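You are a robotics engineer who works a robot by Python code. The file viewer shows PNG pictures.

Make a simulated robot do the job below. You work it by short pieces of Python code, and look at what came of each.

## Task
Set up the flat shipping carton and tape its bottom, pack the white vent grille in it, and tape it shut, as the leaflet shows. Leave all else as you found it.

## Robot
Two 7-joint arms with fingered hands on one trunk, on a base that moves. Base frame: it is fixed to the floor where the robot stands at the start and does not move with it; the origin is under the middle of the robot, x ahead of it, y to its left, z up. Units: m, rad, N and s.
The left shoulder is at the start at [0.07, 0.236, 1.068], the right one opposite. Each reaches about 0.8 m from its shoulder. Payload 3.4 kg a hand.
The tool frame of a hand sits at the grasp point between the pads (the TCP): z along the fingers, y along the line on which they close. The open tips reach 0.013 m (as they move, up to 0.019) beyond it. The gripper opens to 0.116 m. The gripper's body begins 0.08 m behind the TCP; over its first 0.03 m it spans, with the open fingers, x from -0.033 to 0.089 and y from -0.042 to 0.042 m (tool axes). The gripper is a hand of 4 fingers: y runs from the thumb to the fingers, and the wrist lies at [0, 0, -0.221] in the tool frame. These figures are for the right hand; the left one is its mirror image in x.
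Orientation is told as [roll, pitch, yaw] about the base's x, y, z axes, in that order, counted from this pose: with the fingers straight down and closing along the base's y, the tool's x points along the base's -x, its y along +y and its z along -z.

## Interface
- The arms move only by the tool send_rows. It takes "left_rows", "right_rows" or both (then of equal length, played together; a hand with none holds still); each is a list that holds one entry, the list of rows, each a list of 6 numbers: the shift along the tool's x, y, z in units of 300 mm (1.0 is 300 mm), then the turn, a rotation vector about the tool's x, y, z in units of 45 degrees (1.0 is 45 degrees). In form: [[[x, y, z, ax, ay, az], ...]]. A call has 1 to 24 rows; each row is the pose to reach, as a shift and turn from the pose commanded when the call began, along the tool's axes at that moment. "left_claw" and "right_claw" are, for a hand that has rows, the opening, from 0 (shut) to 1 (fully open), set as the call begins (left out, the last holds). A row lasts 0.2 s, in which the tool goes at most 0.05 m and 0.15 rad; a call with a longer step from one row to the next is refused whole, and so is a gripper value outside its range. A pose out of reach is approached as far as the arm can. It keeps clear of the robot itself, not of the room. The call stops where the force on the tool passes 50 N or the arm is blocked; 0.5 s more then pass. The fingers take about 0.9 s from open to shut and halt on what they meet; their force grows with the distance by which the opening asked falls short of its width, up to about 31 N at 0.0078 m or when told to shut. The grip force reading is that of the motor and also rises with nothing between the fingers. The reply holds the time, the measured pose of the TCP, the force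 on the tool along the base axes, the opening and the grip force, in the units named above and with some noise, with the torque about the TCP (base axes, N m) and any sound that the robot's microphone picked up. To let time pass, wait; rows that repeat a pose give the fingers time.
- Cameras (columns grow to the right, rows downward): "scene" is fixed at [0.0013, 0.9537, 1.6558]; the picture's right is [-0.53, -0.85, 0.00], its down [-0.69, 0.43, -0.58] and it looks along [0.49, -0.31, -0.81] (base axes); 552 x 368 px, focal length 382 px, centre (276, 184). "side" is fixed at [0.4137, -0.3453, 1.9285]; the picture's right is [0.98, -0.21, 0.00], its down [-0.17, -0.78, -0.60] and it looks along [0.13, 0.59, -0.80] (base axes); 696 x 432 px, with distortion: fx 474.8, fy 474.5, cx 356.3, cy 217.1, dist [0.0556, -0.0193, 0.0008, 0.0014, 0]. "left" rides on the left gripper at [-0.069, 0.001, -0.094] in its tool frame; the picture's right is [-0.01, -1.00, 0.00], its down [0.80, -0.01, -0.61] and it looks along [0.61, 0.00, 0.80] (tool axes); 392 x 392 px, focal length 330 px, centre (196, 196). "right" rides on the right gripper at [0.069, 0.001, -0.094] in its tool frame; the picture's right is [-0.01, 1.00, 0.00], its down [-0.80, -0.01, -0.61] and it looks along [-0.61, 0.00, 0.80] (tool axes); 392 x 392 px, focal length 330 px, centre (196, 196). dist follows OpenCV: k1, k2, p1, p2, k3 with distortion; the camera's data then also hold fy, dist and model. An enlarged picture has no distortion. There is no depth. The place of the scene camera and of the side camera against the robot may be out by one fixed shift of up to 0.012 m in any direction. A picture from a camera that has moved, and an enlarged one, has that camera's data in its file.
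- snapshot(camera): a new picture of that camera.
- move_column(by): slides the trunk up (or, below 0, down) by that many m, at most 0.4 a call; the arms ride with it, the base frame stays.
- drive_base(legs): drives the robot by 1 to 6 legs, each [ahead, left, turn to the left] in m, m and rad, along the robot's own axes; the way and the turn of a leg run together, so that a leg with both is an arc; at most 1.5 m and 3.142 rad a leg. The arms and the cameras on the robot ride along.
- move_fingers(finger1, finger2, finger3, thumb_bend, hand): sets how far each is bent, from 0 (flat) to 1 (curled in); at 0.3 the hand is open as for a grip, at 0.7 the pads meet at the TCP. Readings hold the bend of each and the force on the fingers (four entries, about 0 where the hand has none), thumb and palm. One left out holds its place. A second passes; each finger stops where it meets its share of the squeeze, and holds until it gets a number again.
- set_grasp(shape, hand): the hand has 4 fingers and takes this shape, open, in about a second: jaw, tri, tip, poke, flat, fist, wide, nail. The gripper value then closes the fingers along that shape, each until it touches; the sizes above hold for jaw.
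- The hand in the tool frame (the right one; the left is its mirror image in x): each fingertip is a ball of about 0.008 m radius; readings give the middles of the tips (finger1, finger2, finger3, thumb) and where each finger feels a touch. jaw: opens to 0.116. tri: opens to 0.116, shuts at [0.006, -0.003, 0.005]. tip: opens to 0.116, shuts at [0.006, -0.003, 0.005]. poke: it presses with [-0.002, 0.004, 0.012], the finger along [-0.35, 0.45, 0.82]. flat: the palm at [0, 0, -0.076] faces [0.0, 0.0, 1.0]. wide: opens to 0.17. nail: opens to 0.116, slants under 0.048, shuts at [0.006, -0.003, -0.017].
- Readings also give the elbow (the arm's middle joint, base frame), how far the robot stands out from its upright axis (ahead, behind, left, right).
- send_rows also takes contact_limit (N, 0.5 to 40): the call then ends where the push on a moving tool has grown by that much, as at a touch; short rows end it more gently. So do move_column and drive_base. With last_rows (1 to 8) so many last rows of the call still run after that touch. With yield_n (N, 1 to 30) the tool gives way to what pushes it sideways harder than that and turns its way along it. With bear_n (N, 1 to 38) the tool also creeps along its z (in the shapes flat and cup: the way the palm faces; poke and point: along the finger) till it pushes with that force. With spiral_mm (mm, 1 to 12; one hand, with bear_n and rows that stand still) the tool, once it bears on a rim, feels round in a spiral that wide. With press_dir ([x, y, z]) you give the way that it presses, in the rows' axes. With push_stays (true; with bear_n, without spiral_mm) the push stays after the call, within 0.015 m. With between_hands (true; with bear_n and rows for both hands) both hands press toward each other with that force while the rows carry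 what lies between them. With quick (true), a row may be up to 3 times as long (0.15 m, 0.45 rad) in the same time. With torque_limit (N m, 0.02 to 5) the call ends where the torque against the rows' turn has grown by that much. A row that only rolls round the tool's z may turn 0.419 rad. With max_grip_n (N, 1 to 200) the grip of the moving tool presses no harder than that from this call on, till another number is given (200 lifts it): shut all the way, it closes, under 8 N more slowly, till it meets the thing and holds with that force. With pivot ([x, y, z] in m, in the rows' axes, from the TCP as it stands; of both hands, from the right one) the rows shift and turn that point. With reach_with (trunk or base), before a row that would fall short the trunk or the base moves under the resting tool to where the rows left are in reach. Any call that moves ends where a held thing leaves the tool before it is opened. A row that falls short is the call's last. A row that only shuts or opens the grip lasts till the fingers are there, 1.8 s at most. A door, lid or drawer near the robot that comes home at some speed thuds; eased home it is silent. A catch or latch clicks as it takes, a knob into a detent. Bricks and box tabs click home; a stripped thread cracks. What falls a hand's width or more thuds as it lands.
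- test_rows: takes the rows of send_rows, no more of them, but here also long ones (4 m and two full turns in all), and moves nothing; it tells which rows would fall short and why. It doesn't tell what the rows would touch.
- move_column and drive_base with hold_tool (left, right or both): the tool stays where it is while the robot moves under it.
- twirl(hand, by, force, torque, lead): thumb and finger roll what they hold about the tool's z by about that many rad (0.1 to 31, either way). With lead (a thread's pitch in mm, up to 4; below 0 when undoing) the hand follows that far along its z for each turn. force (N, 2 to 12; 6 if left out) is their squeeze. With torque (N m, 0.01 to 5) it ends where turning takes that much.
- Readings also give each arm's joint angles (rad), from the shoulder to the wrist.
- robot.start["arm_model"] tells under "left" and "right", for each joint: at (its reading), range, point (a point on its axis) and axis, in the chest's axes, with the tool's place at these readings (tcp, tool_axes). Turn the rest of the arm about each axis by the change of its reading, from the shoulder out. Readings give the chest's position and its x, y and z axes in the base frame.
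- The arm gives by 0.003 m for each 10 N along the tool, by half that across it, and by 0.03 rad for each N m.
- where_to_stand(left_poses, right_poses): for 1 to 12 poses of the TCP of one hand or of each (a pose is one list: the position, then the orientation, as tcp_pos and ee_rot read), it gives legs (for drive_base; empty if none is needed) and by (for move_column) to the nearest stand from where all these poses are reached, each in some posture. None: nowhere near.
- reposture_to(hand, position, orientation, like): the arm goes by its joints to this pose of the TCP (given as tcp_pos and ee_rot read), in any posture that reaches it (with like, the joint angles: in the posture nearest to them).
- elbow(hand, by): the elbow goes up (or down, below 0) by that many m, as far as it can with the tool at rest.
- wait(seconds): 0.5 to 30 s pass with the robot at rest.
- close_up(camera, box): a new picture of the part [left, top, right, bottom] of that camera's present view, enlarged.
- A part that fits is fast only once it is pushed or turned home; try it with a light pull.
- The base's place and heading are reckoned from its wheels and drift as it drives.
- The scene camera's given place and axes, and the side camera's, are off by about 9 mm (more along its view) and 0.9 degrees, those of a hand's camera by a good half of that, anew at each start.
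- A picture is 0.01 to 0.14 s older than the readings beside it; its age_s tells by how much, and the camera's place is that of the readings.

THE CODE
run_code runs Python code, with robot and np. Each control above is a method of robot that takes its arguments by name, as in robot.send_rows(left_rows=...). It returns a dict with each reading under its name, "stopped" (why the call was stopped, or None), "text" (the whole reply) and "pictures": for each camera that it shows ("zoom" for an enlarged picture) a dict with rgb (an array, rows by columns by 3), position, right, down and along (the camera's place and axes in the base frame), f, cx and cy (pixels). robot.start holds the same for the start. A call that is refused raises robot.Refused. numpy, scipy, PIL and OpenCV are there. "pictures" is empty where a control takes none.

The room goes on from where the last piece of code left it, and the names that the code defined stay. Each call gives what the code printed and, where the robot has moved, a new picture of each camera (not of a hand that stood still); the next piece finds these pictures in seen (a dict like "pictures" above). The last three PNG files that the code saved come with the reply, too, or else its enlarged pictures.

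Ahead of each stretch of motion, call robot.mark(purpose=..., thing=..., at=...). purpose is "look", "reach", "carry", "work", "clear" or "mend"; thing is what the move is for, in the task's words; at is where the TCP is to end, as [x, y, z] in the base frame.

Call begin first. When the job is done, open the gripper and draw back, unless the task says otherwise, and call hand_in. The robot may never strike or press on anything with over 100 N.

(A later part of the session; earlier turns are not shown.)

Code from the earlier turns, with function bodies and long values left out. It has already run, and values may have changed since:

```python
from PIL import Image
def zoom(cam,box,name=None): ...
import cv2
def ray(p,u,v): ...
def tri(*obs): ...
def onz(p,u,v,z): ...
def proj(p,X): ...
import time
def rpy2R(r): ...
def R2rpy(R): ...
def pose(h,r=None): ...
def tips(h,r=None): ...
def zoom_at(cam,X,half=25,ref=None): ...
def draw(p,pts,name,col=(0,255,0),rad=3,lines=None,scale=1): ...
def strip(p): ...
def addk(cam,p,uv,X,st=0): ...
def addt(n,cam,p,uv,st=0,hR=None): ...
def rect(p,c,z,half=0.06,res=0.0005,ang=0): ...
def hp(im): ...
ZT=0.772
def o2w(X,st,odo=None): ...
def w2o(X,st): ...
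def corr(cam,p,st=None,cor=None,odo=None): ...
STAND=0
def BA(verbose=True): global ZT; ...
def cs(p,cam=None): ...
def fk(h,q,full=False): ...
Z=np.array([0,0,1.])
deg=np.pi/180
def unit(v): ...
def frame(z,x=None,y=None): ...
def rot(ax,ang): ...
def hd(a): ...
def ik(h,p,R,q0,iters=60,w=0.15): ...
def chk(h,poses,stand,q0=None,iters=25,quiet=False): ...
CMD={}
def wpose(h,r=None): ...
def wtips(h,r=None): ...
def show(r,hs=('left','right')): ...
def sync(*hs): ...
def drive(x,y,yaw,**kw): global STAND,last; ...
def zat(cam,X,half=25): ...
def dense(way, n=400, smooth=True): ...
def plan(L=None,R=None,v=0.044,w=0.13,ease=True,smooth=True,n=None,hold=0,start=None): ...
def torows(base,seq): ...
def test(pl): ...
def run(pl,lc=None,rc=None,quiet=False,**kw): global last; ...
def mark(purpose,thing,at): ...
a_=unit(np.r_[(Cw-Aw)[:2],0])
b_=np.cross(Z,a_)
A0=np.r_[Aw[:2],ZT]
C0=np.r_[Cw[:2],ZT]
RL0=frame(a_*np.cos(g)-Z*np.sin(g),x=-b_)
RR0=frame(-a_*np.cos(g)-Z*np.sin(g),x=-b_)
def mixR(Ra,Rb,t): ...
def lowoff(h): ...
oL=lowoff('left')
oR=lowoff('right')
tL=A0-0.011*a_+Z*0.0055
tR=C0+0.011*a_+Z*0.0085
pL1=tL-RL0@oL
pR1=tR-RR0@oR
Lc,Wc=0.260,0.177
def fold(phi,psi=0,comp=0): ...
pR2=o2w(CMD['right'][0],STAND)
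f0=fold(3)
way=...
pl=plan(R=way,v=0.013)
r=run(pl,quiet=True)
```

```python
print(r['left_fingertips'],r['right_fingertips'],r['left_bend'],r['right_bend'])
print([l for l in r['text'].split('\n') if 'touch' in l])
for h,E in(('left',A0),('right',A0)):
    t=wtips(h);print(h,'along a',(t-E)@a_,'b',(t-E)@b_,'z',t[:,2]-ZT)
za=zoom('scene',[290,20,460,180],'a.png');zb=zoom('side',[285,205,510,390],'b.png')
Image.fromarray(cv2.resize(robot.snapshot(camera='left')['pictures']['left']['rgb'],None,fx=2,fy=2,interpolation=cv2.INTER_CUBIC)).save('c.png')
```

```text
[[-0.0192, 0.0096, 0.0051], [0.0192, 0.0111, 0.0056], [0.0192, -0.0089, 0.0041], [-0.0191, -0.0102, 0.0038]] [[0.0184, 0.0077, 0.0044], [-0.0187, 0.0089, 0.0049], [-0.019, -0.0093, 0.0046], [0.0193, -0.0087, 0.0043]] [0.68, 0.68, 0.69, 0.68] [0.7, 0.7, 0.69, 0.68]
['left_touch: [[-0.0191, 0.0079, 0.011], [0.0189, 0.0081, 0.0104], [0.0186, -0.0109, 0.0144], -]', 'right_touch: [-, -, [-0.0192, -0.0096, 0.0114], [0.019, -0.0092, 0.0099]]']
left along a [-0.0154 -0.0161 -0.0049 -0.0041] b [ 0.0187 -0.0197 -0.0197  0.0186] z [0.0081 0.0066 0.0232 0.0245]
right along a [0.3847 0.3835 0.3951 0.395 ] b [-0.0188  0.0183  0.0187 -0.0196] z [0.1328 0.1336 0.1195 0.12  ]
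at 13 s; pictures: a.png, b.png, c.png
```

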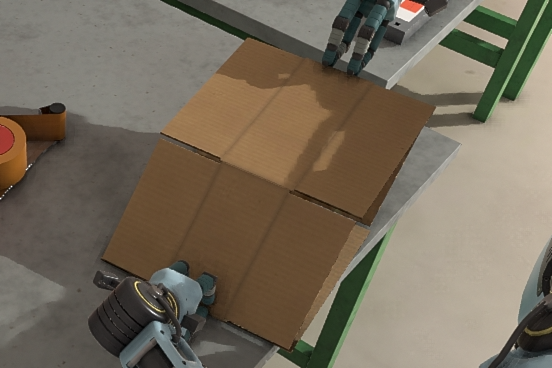

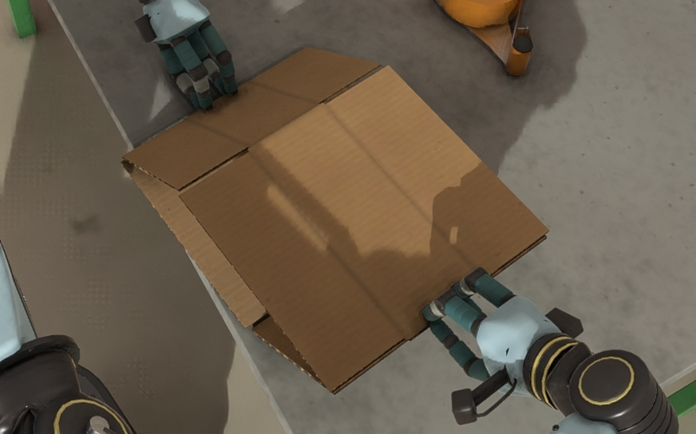

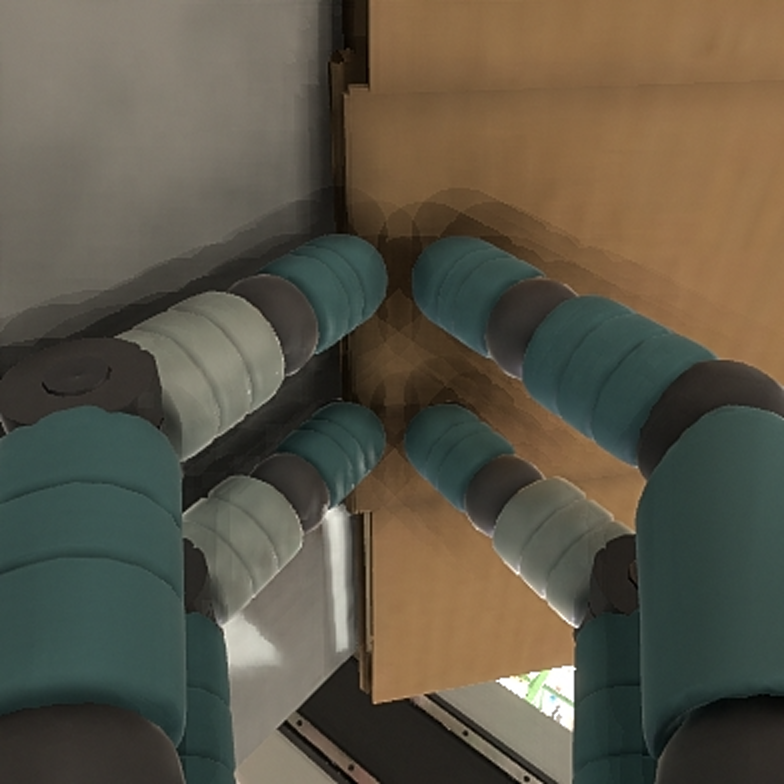

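```python
def T2(pa,a,pb,b):
    X,e=tri((cs(pa),*a),(cs(pb),*b));return X,max(e)
def ab(X): X=np.array(X)-A0;return np.array([X@a_,X@b_,X@Z]).T
for n,a,b in [('D far',(221,161),(323,102)),('D near',(291,192),(247,150)),('C far tip',(248,38),(549,231)),('C near tip',(435,106),(334,389)),('A far tip',(103,258),(306,47)),('A near tip',(291,348),(123,157)),('D far tip',(161,133),(388,66)),('D near tip',(369,225),(181,191))]:
    X,e=T2(za,a,zb,b);print(n,ab(X),e)
print('B near tip on table',ab(onz(cs(zb),249,327,ZT)))
```

```text
D far [0.1278 0.0495 0.1227] 0.0013
D near [ 0.127  -0.0509  0.1205] 0.0008
C far tip [0.3854 0.1395 0.1224] 0.0001
C near tip [ 0.3846 -0.1392  0.1242] 0.0012
A far tip [-0.0067  0.1359  0.0088] 0.0001
A near tip [-0.0053 -0.1381  0.01  ] 0.001
D far tip [0.1324 0.1396 0.1224] 0.0004
D near tip [ 0.128  -0.145   0.1222] 0.008
B near tip on table [ 0.248 -0.137  0.   ]
at 13 s; pictures: none, as the robot has not moved
```

```python
pRs=o2w(CMD['right'][0],STAND);pLs=o2w(CMD['left'][0],STAND);f0=fold(41)
def rway(ph): 
    k=min(1,(ph-41)/25)
    return (pRs+fold(ph)-f0+k*0.004*(np.cos(ph*deg)*a_+np.sin(ph*deg)*Z)+k*0.002*a_,RR0)
def lway(ph):
    return (pLs-a_*np.interp(ph,[41,90,115,135],[0,0.012,0.022,0.04])+Z*np.interp(ph,[41,90],[0,0.004]),RL0)
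phs=np.linspace(41,92,7)[1:]
mark('work','flat shipping carton',rway(92)[0])
pl=plan(L=[lway(p) for p in phs],R=[rway(p) for p in phs],v=0.018,hold=2)
r=run(pl)
print([l for l in r['text'].split('\n') if 'touch' in l])
for h in('left','right'): print(ab(wtips(h)))
za=zoom('scene',[280,5,460,180],'a.png');zb=zoom('side',[270,180,510,390],'b.png')
```

```text
t 16.3 stopped: None
  l p [0.5225 0.4184 0.7814] F [0.0, 0.9, -0.4] T [0.01, 0.04, 0.0] gap 0.0056 ff [0.0, 0.1, 0.3, 0.1, 0.1, 0.0] q [ 0.5   0.9  -0.62  1.69 -1.32  1.25 -1.22]
  r p [0.632  0.1677 0.9562] F [0.3, -0.9, -0.3] T [0.01, -0.02, 0.02] gap 0.0056 ff [0.0, 0.0, 0.5, 0.0, 0.4, 0.0] q [ 1.09  1.06 -0.9   1.86  2.09 -1.25 -0.89]
['left_touch: [-, -, [0.0195, -0.0156, 0.0103], -]', 'right_touch: [-, -, [-0.0188, -0.008, 0.0117], [0.018, -0.0088, 0.012]]']
[[-0.0254  0.019   0.0089]
 [-0.0257 -0.0184  0.0087]
 [-0.0123 -0.0189  0.0256]
 [-0.0132  0.0193  0.026 ]]
[[ 0.2386 -0.0193  0.2001]
 [ 0.2388  0.0184  0.1998]
 [ 0.2536  0.0189  0.1818]
 [ 0.2525 -0.0196  0.183 ]]
at 16 s; pictures: scene, right, left, side, a.png, b.png
```

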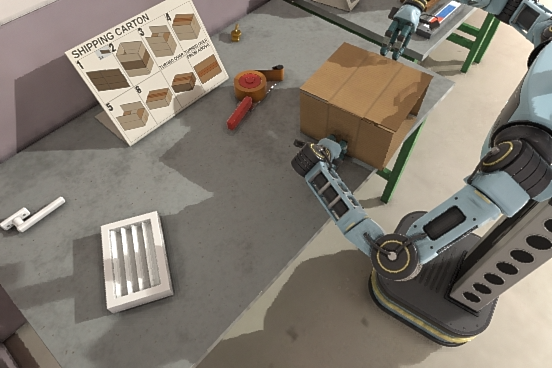

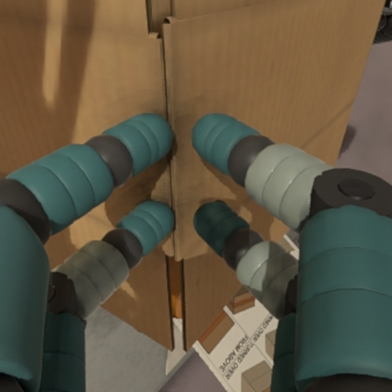

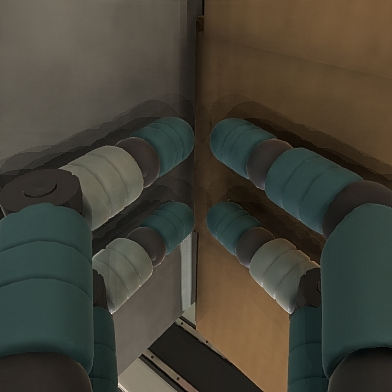

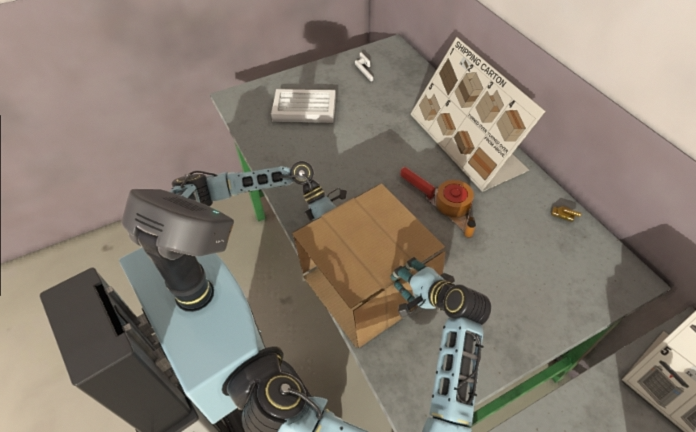

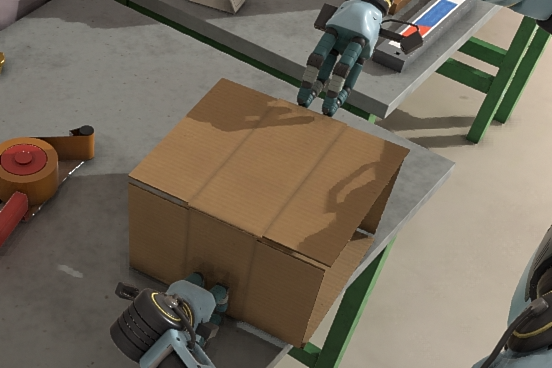

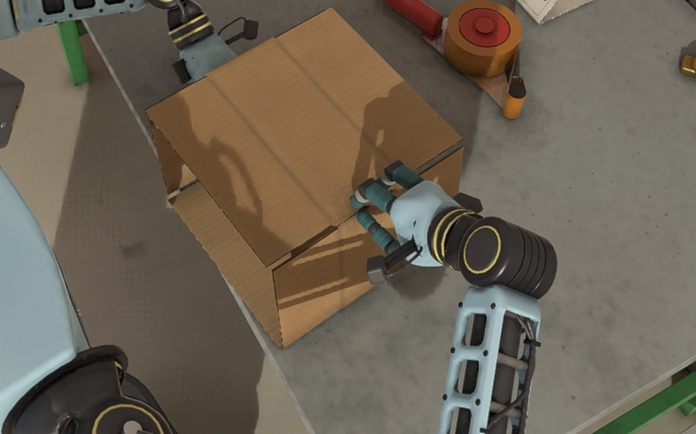

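```python
for n,a,b in [('D far tip',(129,176),(331,8)),('D near tip',(328,264),(147,109)),('C far tip',(223,78),(462,138)),('C near tip',(408,148),(270,267)),('A near tip',(303,346),(168,203)),('B near tip',(374,235),(283,348))]:
    X,e=T2(za,a,zb,b);print(n,ab(X),e)
print('A far tip',ab(onz(cs(za),130,266,ZT+0.002)))
zoom('scene',[360,55,450,175],'a.png');zoom('side',[280,225,400,355],'b.png')
```

```text
D far tip [-0.014   0.1403  0.1846] 0.0004
D near tip [-0.0157 -0.1372  0.1862] 0.0004
C far tip [0.2379 0.1392 0.1859] 0.0009
C near tip [ 0.2395 -0.1383  0.1843] 0.0003
A near tip [ 0.0086 -0.1407  0.0018] 0.0023
B near tip [ 0.2626 -0.1376  0.0045] 0.0003
A far tip [0.0026 0.1383 0.002 ]
at 16 s; pictures: a.png, b.png
```

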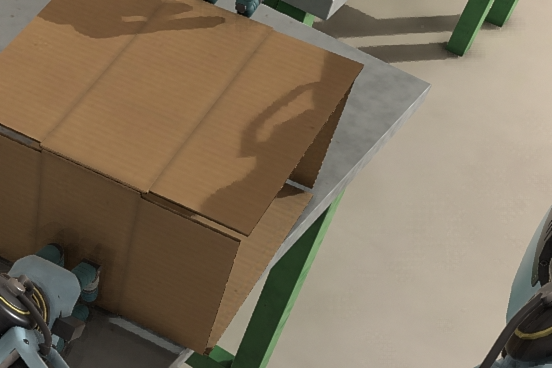

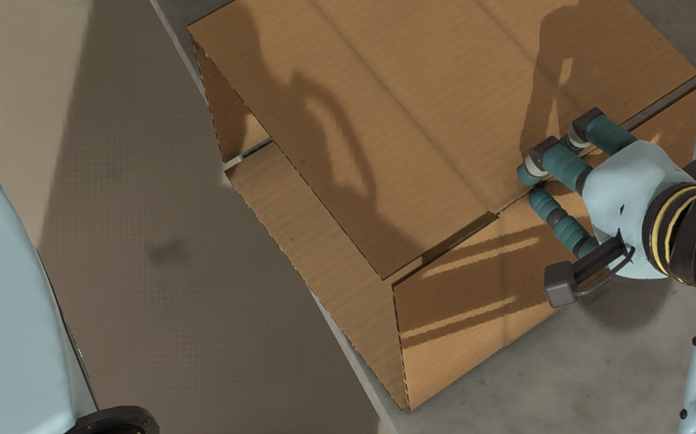

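```python
pRn=o2w(CMD['right'][0],STAND)+0.045*a_
mark('work','flat shipping carton',pRn)
pl=plan(R=[(pRn,RR0)],v=0.015,hold=2)
r=run(pl)
print([l for l in r['text'].split('\n') if 'touch' in l])
za=zoom('scene',[280,5,460,180],'a.png');zb=zoom('side',[270,180,510,390],'b.png')
```

```text
t 18.3 stopped: None
  r p [0.6497 0.1241 0.9557] F [-1.2, -0.2, -0.7] T [0.02, 0.02, 0.01] gap 0.0076 ff [0.0, 0.0, 0.5, 0.0, 0.1, 0.0] q [ 1.04  1.15 -0.85  1.81  2.17 -1.32 -1.  ]
['right_touch: [-, -, [-0.0222, -0.0121, 0.013], -]']
at 18 s; pictures: scene, right, side, a.png, b.png
```

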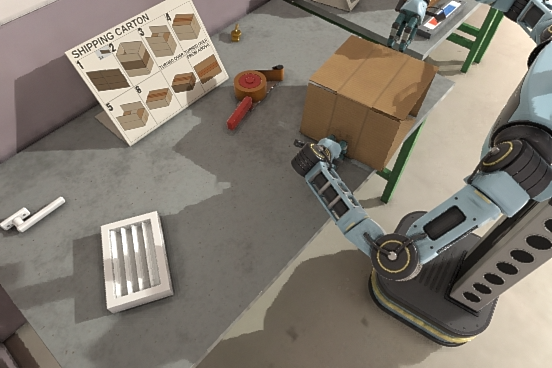

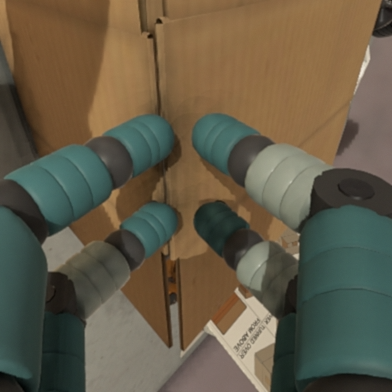

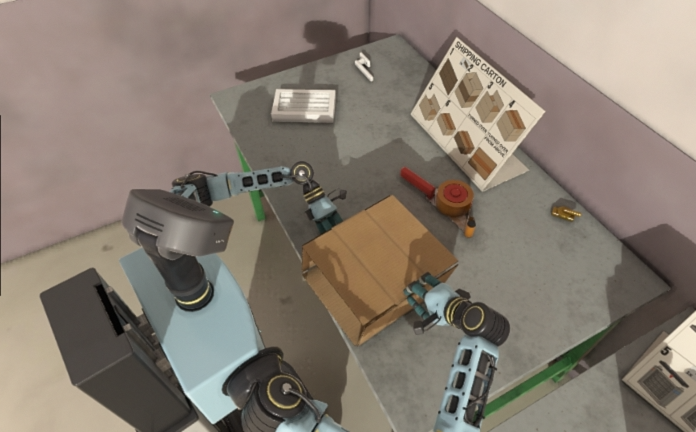

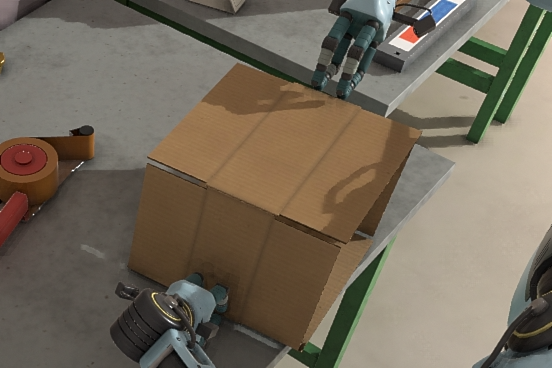

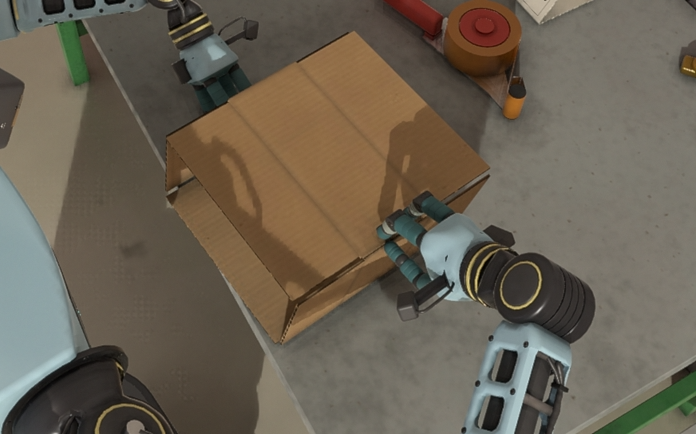

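```python
pLn=o2w(CMD['left'][0],STAND)
def lway2(ph): return (pLn-a_*np.interp(ph,[92,105,118],[0,0.008,0.025]),RL0)
phs=[85,92,99,106,112,118]
mark('work','flat shipping carton',rway(118)[0])
pl=plan(L=[lway2(p) for p in phs],R=[(rway(p)[0]-0.003*Z,RR0) for p in phs],v=0.02,hold=2)
r=run(pl)
print([l for l in r['text'].split('\n') if 'touch' in l])
za=zoom('scene',[270,5,460,180],'a.png');zb=zoom('side',[270,170,510,390],'b.png')
```

```text
t 20.9 stopped: None
  l p [0.5122 0.4395 0.7815] F [0.0, 1.8, -1.2] T [-0.12, -0.02, 0.01] gap 0.0037 ff [0.0, 0.1, 1.0, 0.0, 1.3, 0.1] q [ 0.48  0.93 -0.59  1.66 -1.27  1.27 -1.29]
  r p [0.5999 0.2381 0.9308] F [0.5, -0.9, 1.7] T [-0.05, 0.01, 0.02] gap 0.0051 ff [0.1, 0.0, 0.1, 0.0, 2.1, 0.0] q [ 1.09  0.87 -0.99  1.88  1.91 -1.14 -0.74]
['left_touch: [-, -, [0.0182, -0.0471, -0.0333], [-0.0202, -0.0463, -0.0335]]', 'right_touch: [-, -, -, [0.018, -0.0109, 0.0147]]']
at 21 s; pictures: scene, right, left, side, a.png, b.png
```

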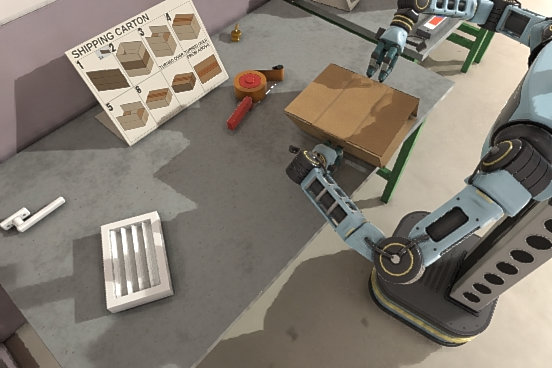

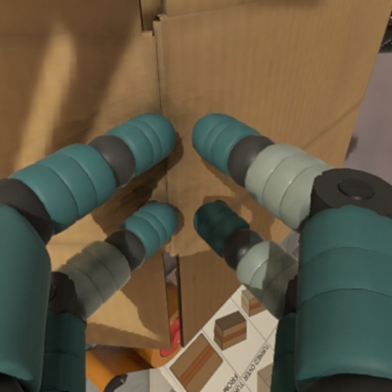

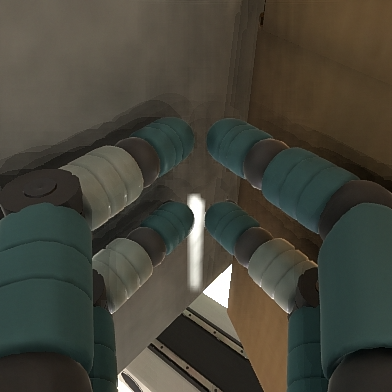

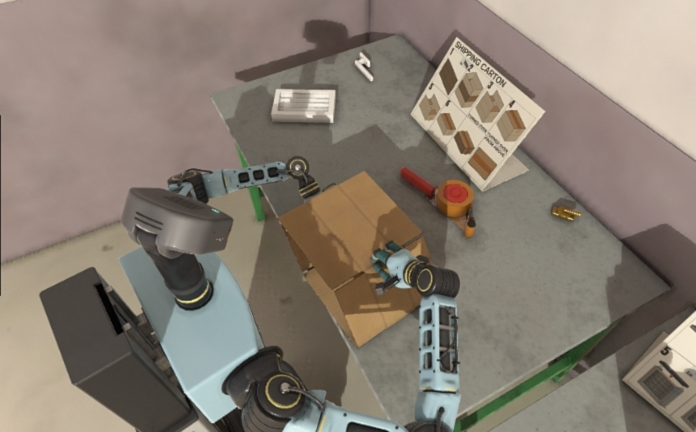

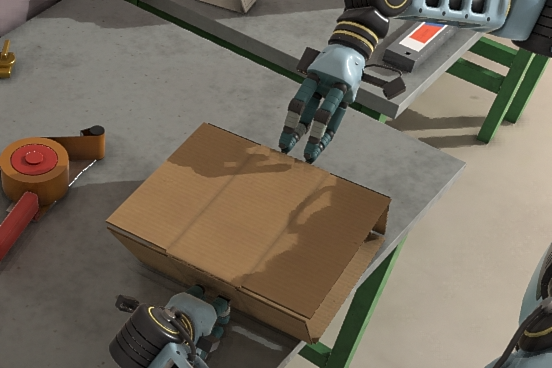

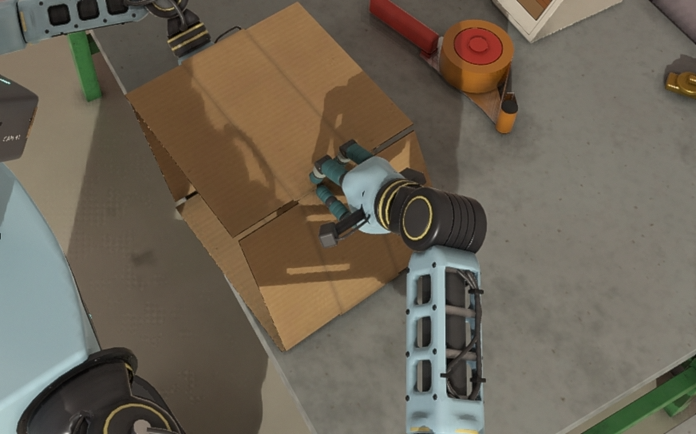

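```python
for n,a,b in [('D far tip',(106,222),(298,2)),('D near tip',(311,319),(128,94)),('C far tip',(205,123),(413,124)),('C near tip',(388,197),(235,237))]:
    X,e=T2(za,a,zb,b);print(n,ab(X),e)
phs=[112,105,98,91,84]
way=[(rway(p)[0]-0.002*Z,RR0) for p in phs]+[(rway(84)[0]+0.02*a_,RR0)]
mark('clear','flat shipping carton',way[-1][0])
pl=plan(R=way,v=0.022,hold=1)
r=run(pl)
print([l for l in r['text'].split('\n') if 'touch' in l])
za=zoom('scene',[280,5,460,180],'a.png');zb=zoom('side',[270,180,510,390],'b.png')
```

```text
D far tip [-0.0922  0.1407  0.1664] 0.0009
D near tip [-0.092  -0.1397  0.1663] 0.0027
C far tip [0.1609 0.1389 0.1571] 0.0008
C near tip [ 0.161  -0.1376  0.1562] 0.0017
t 22.8 stopped: None
  r p [0.6499 0.1247 0.9529] F [-0.5, 0.5, 0.3] T [0.01, 0.02, -0.02] gap 0.0063 ff [0.0, 0.1, 0.0, 0.1, 0.1, 0.0] q [ 1.01  1.15 -0.84  1.82  2.16 -1.32 -1.01]
[]
at 23 s; pictures: scene, right, side, a.png, b.png
```

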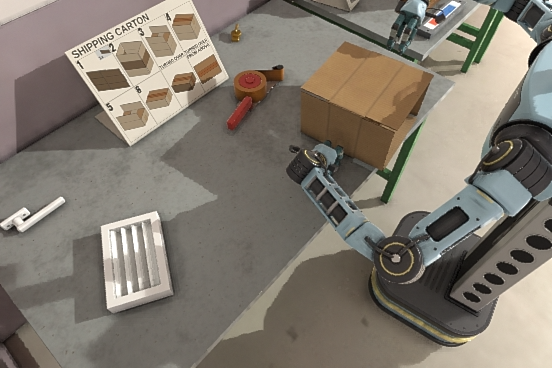

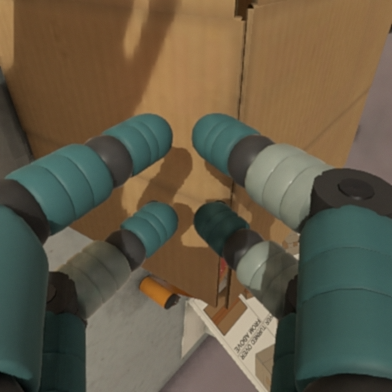

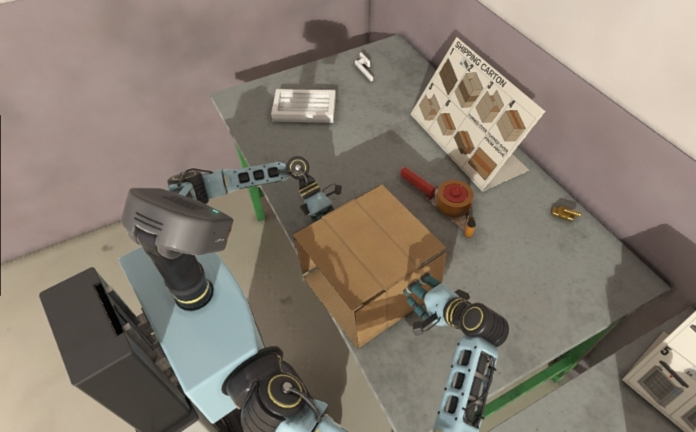

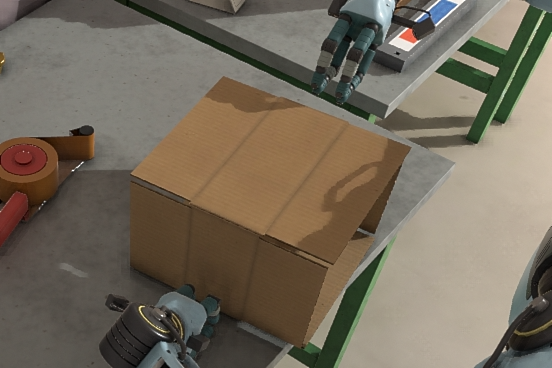

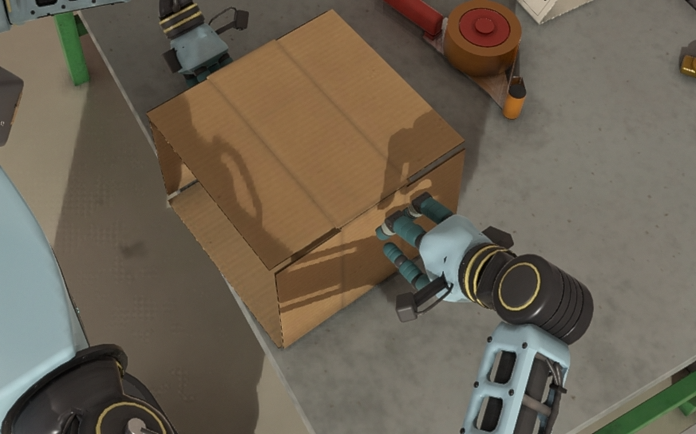

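```python
for n,a,b in [('D far tip',(131,174),(333,10)),('D near tip',(331,263),(149,112)),('C far tip',(224,76),(465,141)),('C near tip',(410,146),(272,270)),('A near tip',(303,346),(168,203)),('B near tip',(374,235),(283,348))]:
    X,e=T2(za,a,zb,b);print(n,ab(X),e)
g1=zoom('scene',[222,58,292,134]);g2=zoom('side',[395,160,490,245])
def ortho(p,c,z,half,res,ang=0): return rect(cs(p),c,z,half,res,ang)
ang=121.5*deg;c=(0.86,0.50)
ims=[]
for z in(ZT+0.003,ZT+0.055):
    ims.append(np.hstack([ortho(g1,c,z,0.17,0.0005,ang),ortho(g2,c,z,0.17,0.0005,ang)]))
Image.fromarray(ims[0]).save('a.png');Image.fromarray(ims[1]).save('b.png')
```

```text
D far tip [-0.0095  0.1401  0.1848] 0.0004
D near tip [-0.0111 -0.1383  0.1853] 0.0006
C far tip [0.2429 0.1399 0.1857] 0.0004
C near tip [ 0.244  -0.139   0.1851] 0.0001
A near tip [ 0.0086 -0.1407  0.0018] 0.0023
B near tip [ 0.2626 -0.1376  0.0045] 0.0003
at 23 s; pictures: a.png, b.png
```

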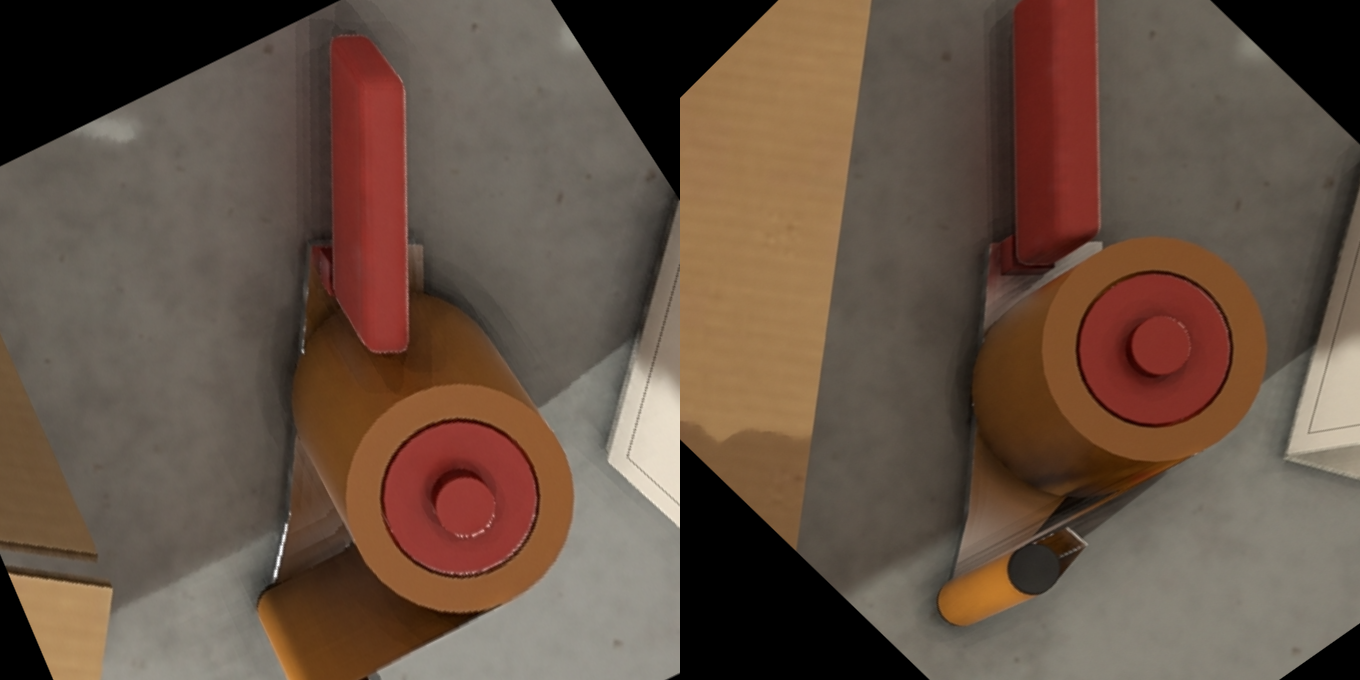

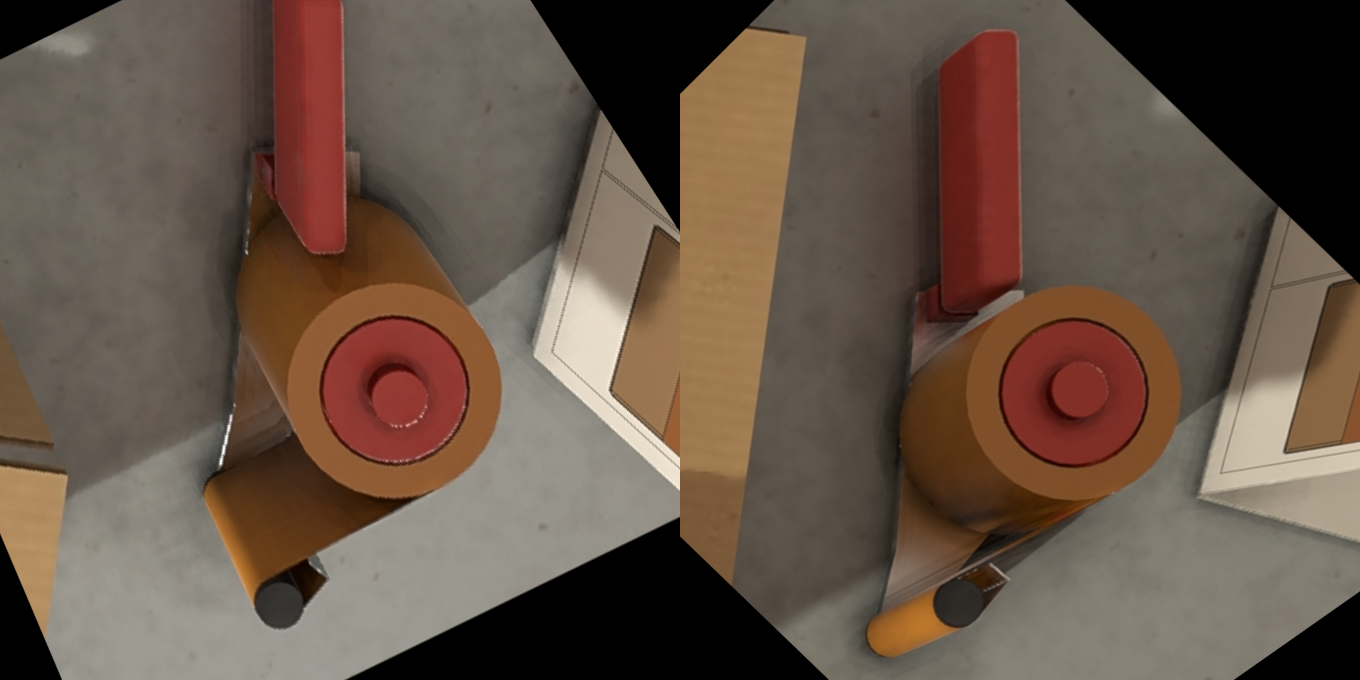

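```python
def ik_sw(h,p,R,sw):
    """analytic-ish: wrist from pose, elbow by swivel; returns wrist, elbow, j6 magnitude, dist"""
    sg=1 if h=='left' else -1
    Sh=np.array([0.068,0.236*sg,0]);Wp=p-0.2214*R[:,2];d=np.linalg.norm(Wp-Sh)
    l1,l2=0.275,0.305
    if d>0.570 or d<0.235: return None
    n=(Wp-Sh)/d;x=(l1*l1-l2*l2+d*d)/(2*d);rr=np.sqrt(max(l1*l1-x*x,0))
    u=unit(-Z+n*n[2]);v=np.cross(n,u)*sg*(1)
    if v[1]*sg<0 and abs(n[1])<0.7: v=-v
    E=Sh+n*x+rr*(np.cos(sw)*u+np.sin(sw)*v)
    j6=np.arccos(np.clip(unit(Wp-E)@R[:,2],-1,1))
    return Sh,E,Wp,j6,d
def segd(p,q,r,s):
    t=np.linspace(0,1,9)[:,None];A=p+(q-p)*t;B=r+(s-r)*t
    return np.sqrt(((A[:,None]-B[None])**2).sum(2)).min()
def boxd(p,q):
    t=np.linspace(0,1,9)[:,None];A=p+(q-p)*t
    lo=np.array([-0.15,-0.16,-0.35]);hi=np.array([0.13,0.16,0.12])
    return np.linalg.norm(np.maximum(0,np.maximum(lo-A,A-hi)),axis=1).min()
def gunpose(roller,t,th,grip=(0.205,0.028)):
    e1=np.cos(th*deg)*t+np.sin(th*deg)*Z;e2=-np.sin(th*deg)*t+np.cos(th*deg)*Z
    zz=np.cross(t,Z)
    return roller+grip[0]*e1+grip[1]*e2,np.c_[e1,np.cross(zz,e1),zz],e1,e2
def evalL(gh,psi,c,topz):
    t=hd(psi);zz=np.cross(t,Z);top=np.array([c[0],c[1],topz]);hh='right' if gh=='left' else 'left'
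    ks=[(-0.145,-0.05,98),(-0.135,0.012,98),(-0.05,0.012,85),(0.12,0.012,55),(0.145,-0.06,35),(0.16,-0.06,70)]
    G=[];m=9
    for s,z,th in ks:
        ro=top+s*t+z*Z;p,R,e1,e2=gunpose(ro,t,th);best=[]
        for sw in np.radians([20,45,70,95]):
            k=ik_sw(gh,p,R,sw)
            if k is None: continue
            Sh,E,Wp,j6,d=k
            sc=min((1.95-j6)*0.2,0.575-d+0.01,boxd(E,Wp)-0.05,boxd(Wp,p)-0.05,boxd(p,p+0.09*e1)-0.02)
            best.append((sc,E,Wp,p,ro))
        if not best: return -1,None
        G.append(best);m=min(m,max(b[0] for b in best))
    if m<0.0: return m,None
    bh=(-1,None)
    for yaw in range(-135,136,22):
      for pit in(25,45,65):
        zh=hd(yaw)*np.cos(pit*deg)-Z*np.sin(pit*deg)
        side=-np.sign(hd(yaw)@zz+1e-6)*zz
        sc=9
        for i,ph in[(0,top+0.06*t),(1,top+0.06*t),(2,top+0.06*t),(2,top+0.03*t+0.07*side),(3,top+0.03*t+0.07*side),(4,top+0.03*t+0.07*side)]:
            ph=ph+0.015*Z;Rh=frame(zh,x=Z);b=-1
            for sw in np.radians([20,45,70]):
                k=ik_sw(hh,ph,Rh,sw)
                if k is None: continue
                Sh,E,Wp,j6,d=k
                s0=min((1.95-j6)*0.2,0.585-d,boxd(E,Wp)-0.05,boxd(Wp,ph)-0.05)
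                if s0<b: continue
                pa=ph-0.05*zh
                for sg_,Eg,Wg,pg,ro in G[i]:
                    s1=min(s0,sg_,min(segd(a0,a1,b0,b1) for a0,a1 in((E,Wp),(Wp,pa)) for b0,b1 in((Eg,Wg),(Wg,pg)))-0.095,segd(Wp,pa,ro,pg)-0.07)
                    b=max(b,s1)
            sc=min(sc,b)
            if sc<bh[0]: break
        if sc>bh[0]: bh=(sc,(yaw,pit))
    return min(m,bh[0]),(m,)+bh
t0=time.time();res=[]
for gh in('left','right'):
  for psi in([90,75,60,45,30,15,0,105] if gh=='left' else [90,105,120,135,150,165,180]):
    rr=[]
    for x in(0.38,0.44,0.5,0.56,0.62):
      for y in(-0.2,-0.1,0,0.1,0.2):
        for tz in(-0.28,-0.18):
            if time.time()-t0>100: break
            s,i=evalL(gh,psi,(x,y),tz);rr.append((round(s,3),x,y,tz,i))
    rr.sort(key=lambda a:-a[0]);print(gh,psi,rr[:2])
print(time.time()-t0)
```

```text
left 90 [(np.float64(0.014), 0.56, 0, -0.28, (np.float64(0.054385640205007794), np.float64(0.014356896888601228), (-3, 25))), (np.float64(0.01), 0.5, 0.1, -0.28, (np.float64(0.07931741257895185), np.float64(0.009678693027933283), (-3, 25)))]
left 75 [(np.float64(0.016), 0.56, -0.1, -0.18, (np.float64(0.05976054348126291), np.float64(0.016011493607263685), (-25, 25))), (np.float64(0.016), 0.62, -0.1, -0.18, (np.float64(0.03128252584376511), np.float64(0.01632854284016176), (-3, 25)))]
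left 60 [(np.float64(0.021), 0.62, -0.2, -0.18, (np.float64(0.021122095579097604), np.float64(0.021122095579097604), (-47, 25))), (np.float64(0.018), 0.56, -0.2, -0.18, (np.float64(0.04611009146658917), np.float64(0.018452772301544254), (-3, 25)))]
left 45 [(np.float64(0.019), 0.5, 0, -0.18, (np.float64(0.02113566800169568), np.float64(0.018875301519160392), (107, 25))), (np.float64(0.016), 0.5, -0.2, -0.18, (np.float64(0.02565533329460508), np.float64(0.015908928987398208), (-25, 25)))]
left 30 [(np.float64(-0.025), 0.44, -0.2, -0.28, None), (np.float64(-0.025), 0.44, -0.2, -0.18, None)]
left 15 [(np.float64(-0.05), 0.38, -0.2, -0.18, None), (-1, 0.38, -0.2, -0.28, None)]
left 0 [(-1, 0.38, -0.2, -0.28, None), (-1, 0.38, -0.2, -0.18, None)]
left 105 [(np.float64(0.022), 0.56, 0.1, -0.28, (np.float64(0.05916705636772745), np.float64(0.021523388528616474), (-3, 25))), (np.float64(0.007), 0.56, 0.2, -0.28, (np.float64(0.09849137959564512), np.float64(0.007022500596488512), (19, 25)))]
right 90 [(np.float64(-0.004), 0.56, -0.2, -0.28, (np.float64(0.09978092473902858), np.float64(-0.0035248213914141763), (19, 25))), (np.float64(-0.009), 0.56, -0.1, -0.28, (np.float64(0.036921667943790586), np.float64(-0.008512179070378559), (19, 25)))]
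right 105 [(np.float64(-0.0), 0.56, -0.2, -0.28, (np.float64(0.08930943994631178), np.float64(-0.00017179664100366865), (19, 25))), (np.float64(-0.001), 0.56, -0.1, -0.28, (np.float64(0.08930943994631178), np.float64(-0.0013696824365711097), (41, 25)))]
right 120 [(np.float64(-0.0), 0.5, 0.1, -0.28, None), (np.float64(0.0), 0.56, -0.1, -0.28, (np.float64(0.03982896117141842), np.float64(0.00034028262050127267), (-91, 45)))]
right 135 [(np.float64(0.022), 0.62, -0.1, -0.18, (np.float64(0.0222725580356855), np.float64(0.0222725580356855), (-69, 25))), (np.float64(0.016), 0.62, 0, -0.28, (np.float64(0.027983226386303454), np.float64(0.016252957391083053), (-69, 25)))]
right 150 [(np.float64(0.012), 0.56, 0, -0.18, (np.float64(0.012206477485411163), np.float64(0.012206477485411163), (-113, 45))), (np.float64(0.012), 0.56, 0.1, -0.18, (np.float64(0.012206477485411163), np.float64(0.012206477485411163), (-113, 45)))]
right 165 [(np.float64(-0.05), 0.38, 0.2, -0.28, None), (np.float64(-0.05), 0.38, 0.2, -0.18, None)]
right 180 [(np.float64(-0.05), 0.38, 0.2, -0.18, None), (-1, 0.38, -0.2, -0.28, None)]
20.926433563232422
at 23 s; pictures: none, as the robot has not moved
```

```python
RLh=frame(a_,x=-b_);RRh=frame(-a_,x=-b_)
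def P(s,b,z): return A0+s*a_+b*b_+z*Z
zc_=0.090
pl=plan(L=[(P(-0.05,0,0.06),mixR(RL0,RLh,0.55)),(P(-0.048,0,zc_),RLh)],R=[(P(0.305,0,0.14),mixR(RR0,RRh,0.45)),(P(0.300,0,zc_),RRh)])
test(pl)
mark('reach','shipping carton',P(0.274,0,zc_))
r=run(pl)
pl=plan(L=[(P(-0.026,0,zc_),RLh)],R=[(P(0.277,0,zc_),RRh)],v=0.006)
r=run(pl,lc=0.7,rc=0.7)
for h in('left','right'): print(ab(wtips(h)),r[h+'_elbow'])
```

```text
rows 7 | every row is in reach
left fingertips at the last pose, as now bent (base frame): [[0.532, 0.445, 0.843], [0.497, 0.43, 0.843], [0.497, 0.429, 0.863], [0.532, 0.445, 0.863]]
right fingertips at the last pose, as now bent (base frame): [[0.635, 0.119, 0.863], [0.669, 0.134, 0.863], [0.67, 0.133, 0.841], [0.635, 0.119, 0.841]]
t 25.0 stopped: None
  l p [0.5115 0.4407 0.852 ] F [0.5, 0.7, -0.1] T [0.02, 0.03, -0.01] gap 0.0026 ff [0.0, 0.1, 0.1, 0.0, 0.0, 0.0] q [ 0.31  0.78 -0.35  1.44 -0.75  1.42 -1.61]
  r p [0.6502 0.1209 0.8517] F [-0.3, -0.7, 0.1] T [-0.04, -0.04, 0.02] gap 0.0062 ff [0.0, 0.0, 0.1, 0.0, 0.0, 0.0] q [ 0.44  0.95 -0.66  1.45  2.65 -1.31 -1.76]
t 26.4 stopped: None
  l p [0.5217 0.4208 0.853 ] F [-0.1, 0.4, 0.0] T [0.03, 0.0, 0.01] gap 0.079 ff [0.0, 0.0, 0.0, 0.0, 0.1, 0.0] q [ 0.31  0.75 -0.37  1.48 -0.77  1.37 -1.59]
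  r p [0.6427 0.1402 0.8522] F [-0.7, 0.2, -0.3] T [0.0, -0.02, -0.01] gap 0.0814 ff [0.0, 0.0, 0.0, 0.1, 0.0, 0.0] q [ 0.37  0.86 -0.53  1.49  2.51 -1.3  -1.68]
[[-0.0226  0.0196  0.0423]
 [-0.0226 -0.0189  0.0433]
 [-0.0216 -0.0189  0.1391]
 [-0.0222  0.0194  0.1402]] [0.1346, 0.5389, 0.8775]
[[ 0.2752 -0.0214  0.1387]
 [ 0.274   0.0171  0.1384]
 [ 0.2751  0.0173  0.0427]
 [ 0.2738 -0.0197  0.0425]] [0.4863, -0.2346, 0.9]
at 26 s; pictures: scene, right, left, side
```

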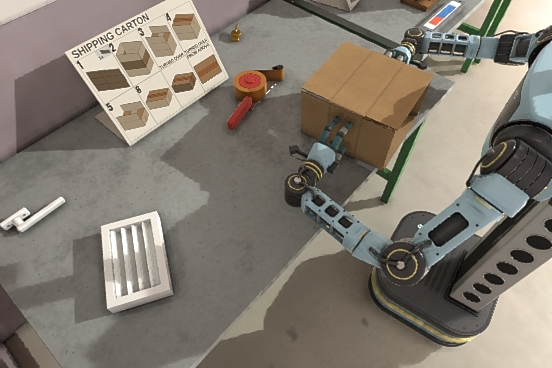

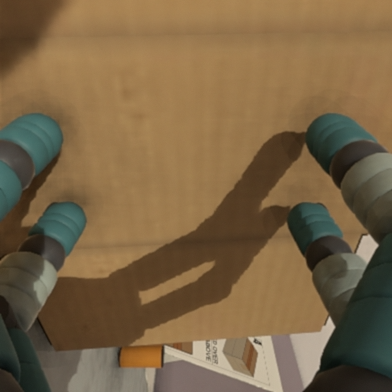

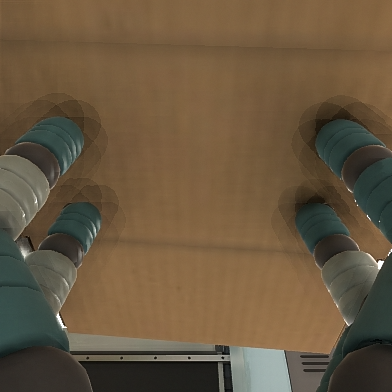

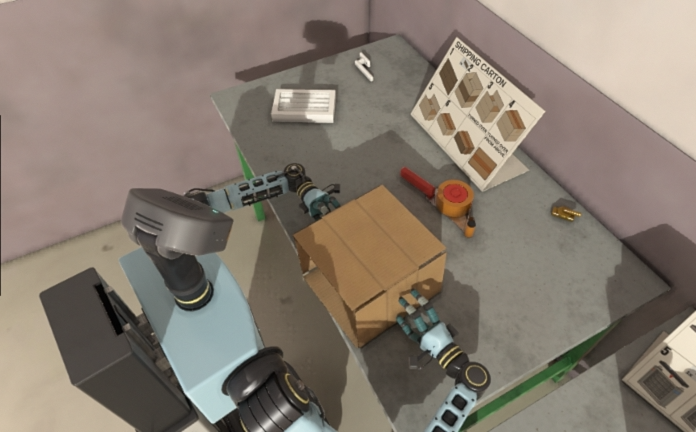

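```python
mark('reach','shipping carton',P(0.266,0,zc_))
pl=plan(L=[(P(-0.013,0,zc_),RLh)],R=[(P(0.264,0,zc_),RRh)],v=0.004,ease=False,hold=1)
r=run(pl,contact_limit=7)
for h in('left','right'): print(ab(wtips(h)))
print([l for l in r['text'].split('\n') if 'touch' in l])
```

```text
t 27.8 stopped: stopped in row 5 (right hand): the force on the tool changed by as much as was asked; the commanded pose now lies on the row's line, as far along as the tool got
  l p [0.5217 0.414  0.8532] F [-0.6, 2.0, -0.3] T [0.04, 0.02, 0.05] gap 0.0823 ff [1.0, 0.0, 0.0, 0.1, 0.2, 0.1] q [ 0.31  0.74 -0.38  1.49 -0.78  1.35 -1.59]
  r p [0.6416 0.1465 0.8532] F [-0.4, -1.5, 0.3] T [0.0, 0.01, -0.02] gap 0.0814 ff [0.2, 0.2, 0.0, 0.1, 0.1, 0.1] q [ 0.37  0.84 -0.53  1.49  2.5  -1.29 -1.67]
[[-0.0143  0.016   0.0421]
 [-0.0156 -0.0218  0.0417]
 [-0.0153 -0.0217  0.1407]
 [-0.0149  0.0149  0.1406]]
[[ 0.2695 -0.0194  0.1404]
 [ 0.2693  0.0198  0.1405]
 [ 0.2686  0.019   0.0417]
 [ 0.2677 -0.0182  0.0435]]
['left_touch: [[-0.0178, 0.0536, 0.0126], -, -, -]', 'right_touch: [-, [-0.0174, 0.0531, 0.0117], -, -]']
at 28 s; pictures: scene, right, left, side
```

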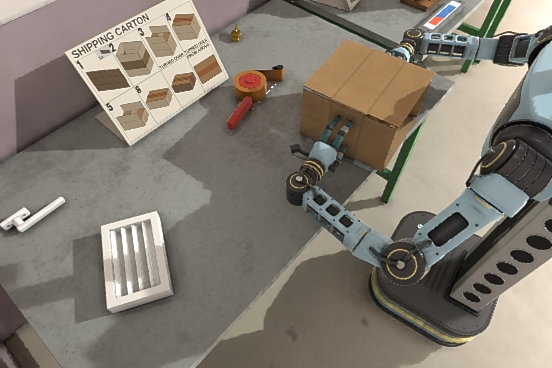

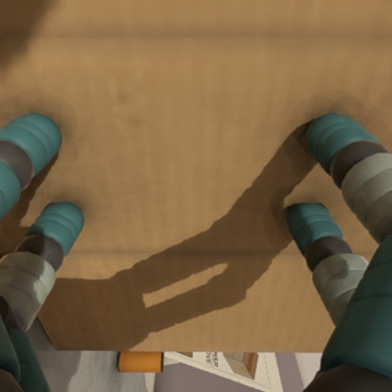

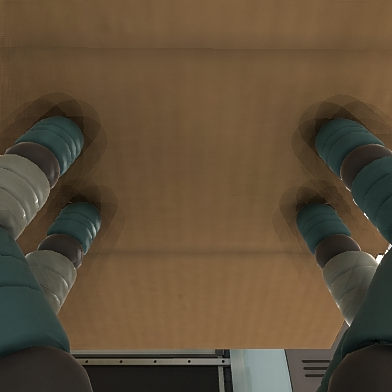

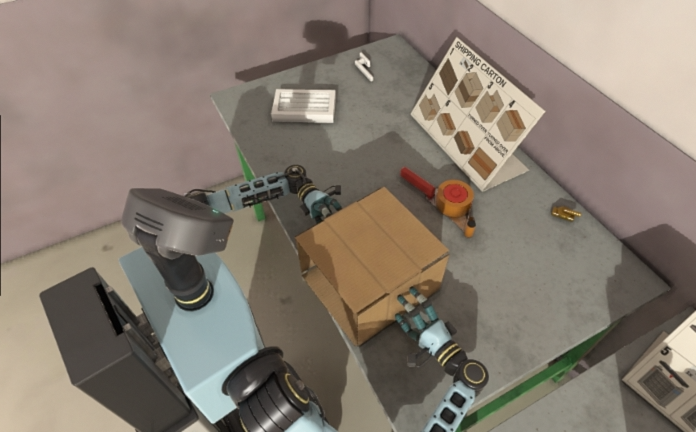

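```python
sL=ab(wpose('left')[0])[0];sR=ab(wpose('right')[0])[0];print(sL,sR)
def carry(keys):
    L=[(P(sL,b,z),rot(a_,-t*deg)@RLh) for b,z,t in keys];R=[(P(sR,b,z),rot(a_,-t*deg)@RRh) for b,z,t in keys]
    return L,R
L_,R_=carry([(0,0.115,3),(0.002,0.160,20),(0.008,0.188,45),(0.015,0.188,70),(0.02,0.165,88),(0.02,0.146,90)])
pl=plan(L=L_,R=R_,v=0.025,w=0.125)
for h in pl: pl[h]=[CMD[h]]*4+pl[h]
test(pl)
mark('carry','shipping carton',R_[-1][0])
r=run(pl,bear_n=7,between_hands=True,pivot=[0,0,float((sR-sL)/2)])
for h in('left','right'): print(ab(wtips(h)))
print([l for l in r['text'].split('\n') if 'touch' in l])
```

```text
-0.019791545026085926 0.2733657947711282
rows 19 | every row is in reach
left fingertips at the last pose, as now bent (base frame): [[0.502, 0.4, 0.888], [0.502, 0.401, 0.926], [0.591, 0.441, 0.926], [0.592, 0.44, 0.889]]
right fingertips at the last pose, as now bent (base frame): [[0.705, 0.18, 0.926], [0.705, 0.18, 0.888], [0.615, 0.141, 0.888], [0.615, 0.142, 0.926]]
t 32.2 stopped: None
  l p [0.5437 0.4235 0.9067] F [-1.8, 8.0, 2.3] T [0.12, 0.06, -0.14] gap 0.0789 ff [5.9, 0.0, 0.0, 0.0, 1.9, 0.0] q [ 0.59  0.91 -0.68  1.49 -0.53  1.25 -0.02]
  r p [0.6602 0.1548 0.9076] F [3.2, -7.9, 2.8] T [0.12, 0.06, 0.14] gap 0.0809 ff [2.4, 0.2, 0.7, 0.1, 4.9, 0.0] q [ 0.61  0.96 -0.75  1.52  2.69 -1.22 -0.07]
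[[-0.0151 -0.0259  0.1261]
 [-0.0157 -0.027   0.1644]
 [-0.0141  0.0698  0.1641]
 [-0.0152  0.0693  0.1255]]
[[ 0.2696  0.0694  0.1653]
 [ 0.2679  0.0688  0.1269]
 [ 0.268  -0.0293  0.127 ]
 [ 0.2693 -0.0281  0.1649]]
['left_touch: [[-0.0227, 0.0508, 0.0121], -, -, [-0.02, -0.0533, 0.0123]]', 'right_touch: [[0.0211, 0.0538, 0.0119], [-0.0223, 0.052, 0.0115], [-0.0155, -0.0526, 0.0118], [0.0205, -0.0547, 0.0122]]']
at 32 s; pictures: scene, right, left, side
```

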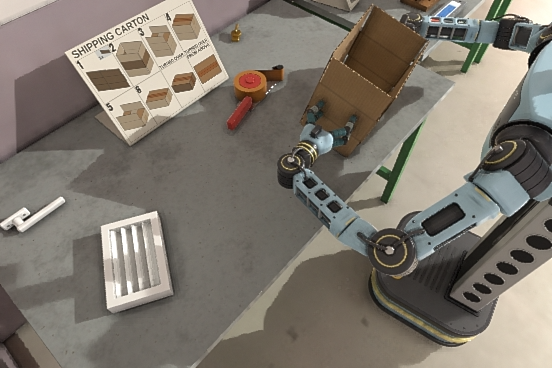

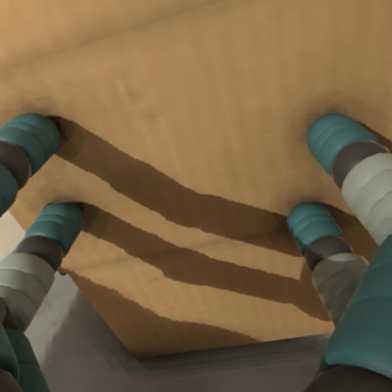

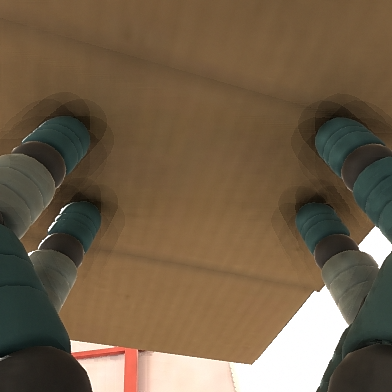

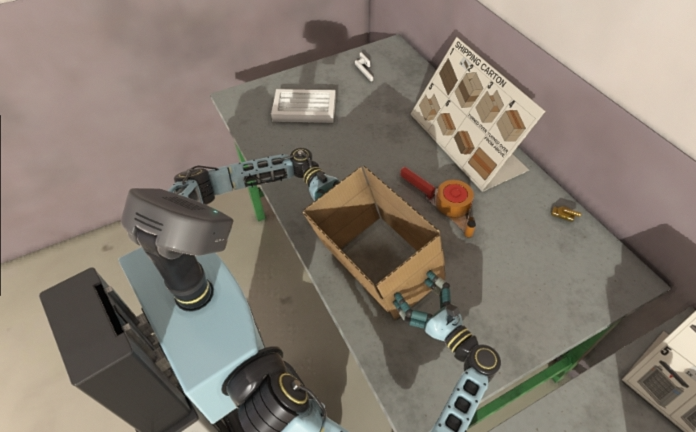

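```python
za=zoom('scene',[280,0,450,170],'a.png');zb=zoom('side',[280,150,490,330],'b.png')
```

```text
at 32 s; pictures: a.png, b.png
```

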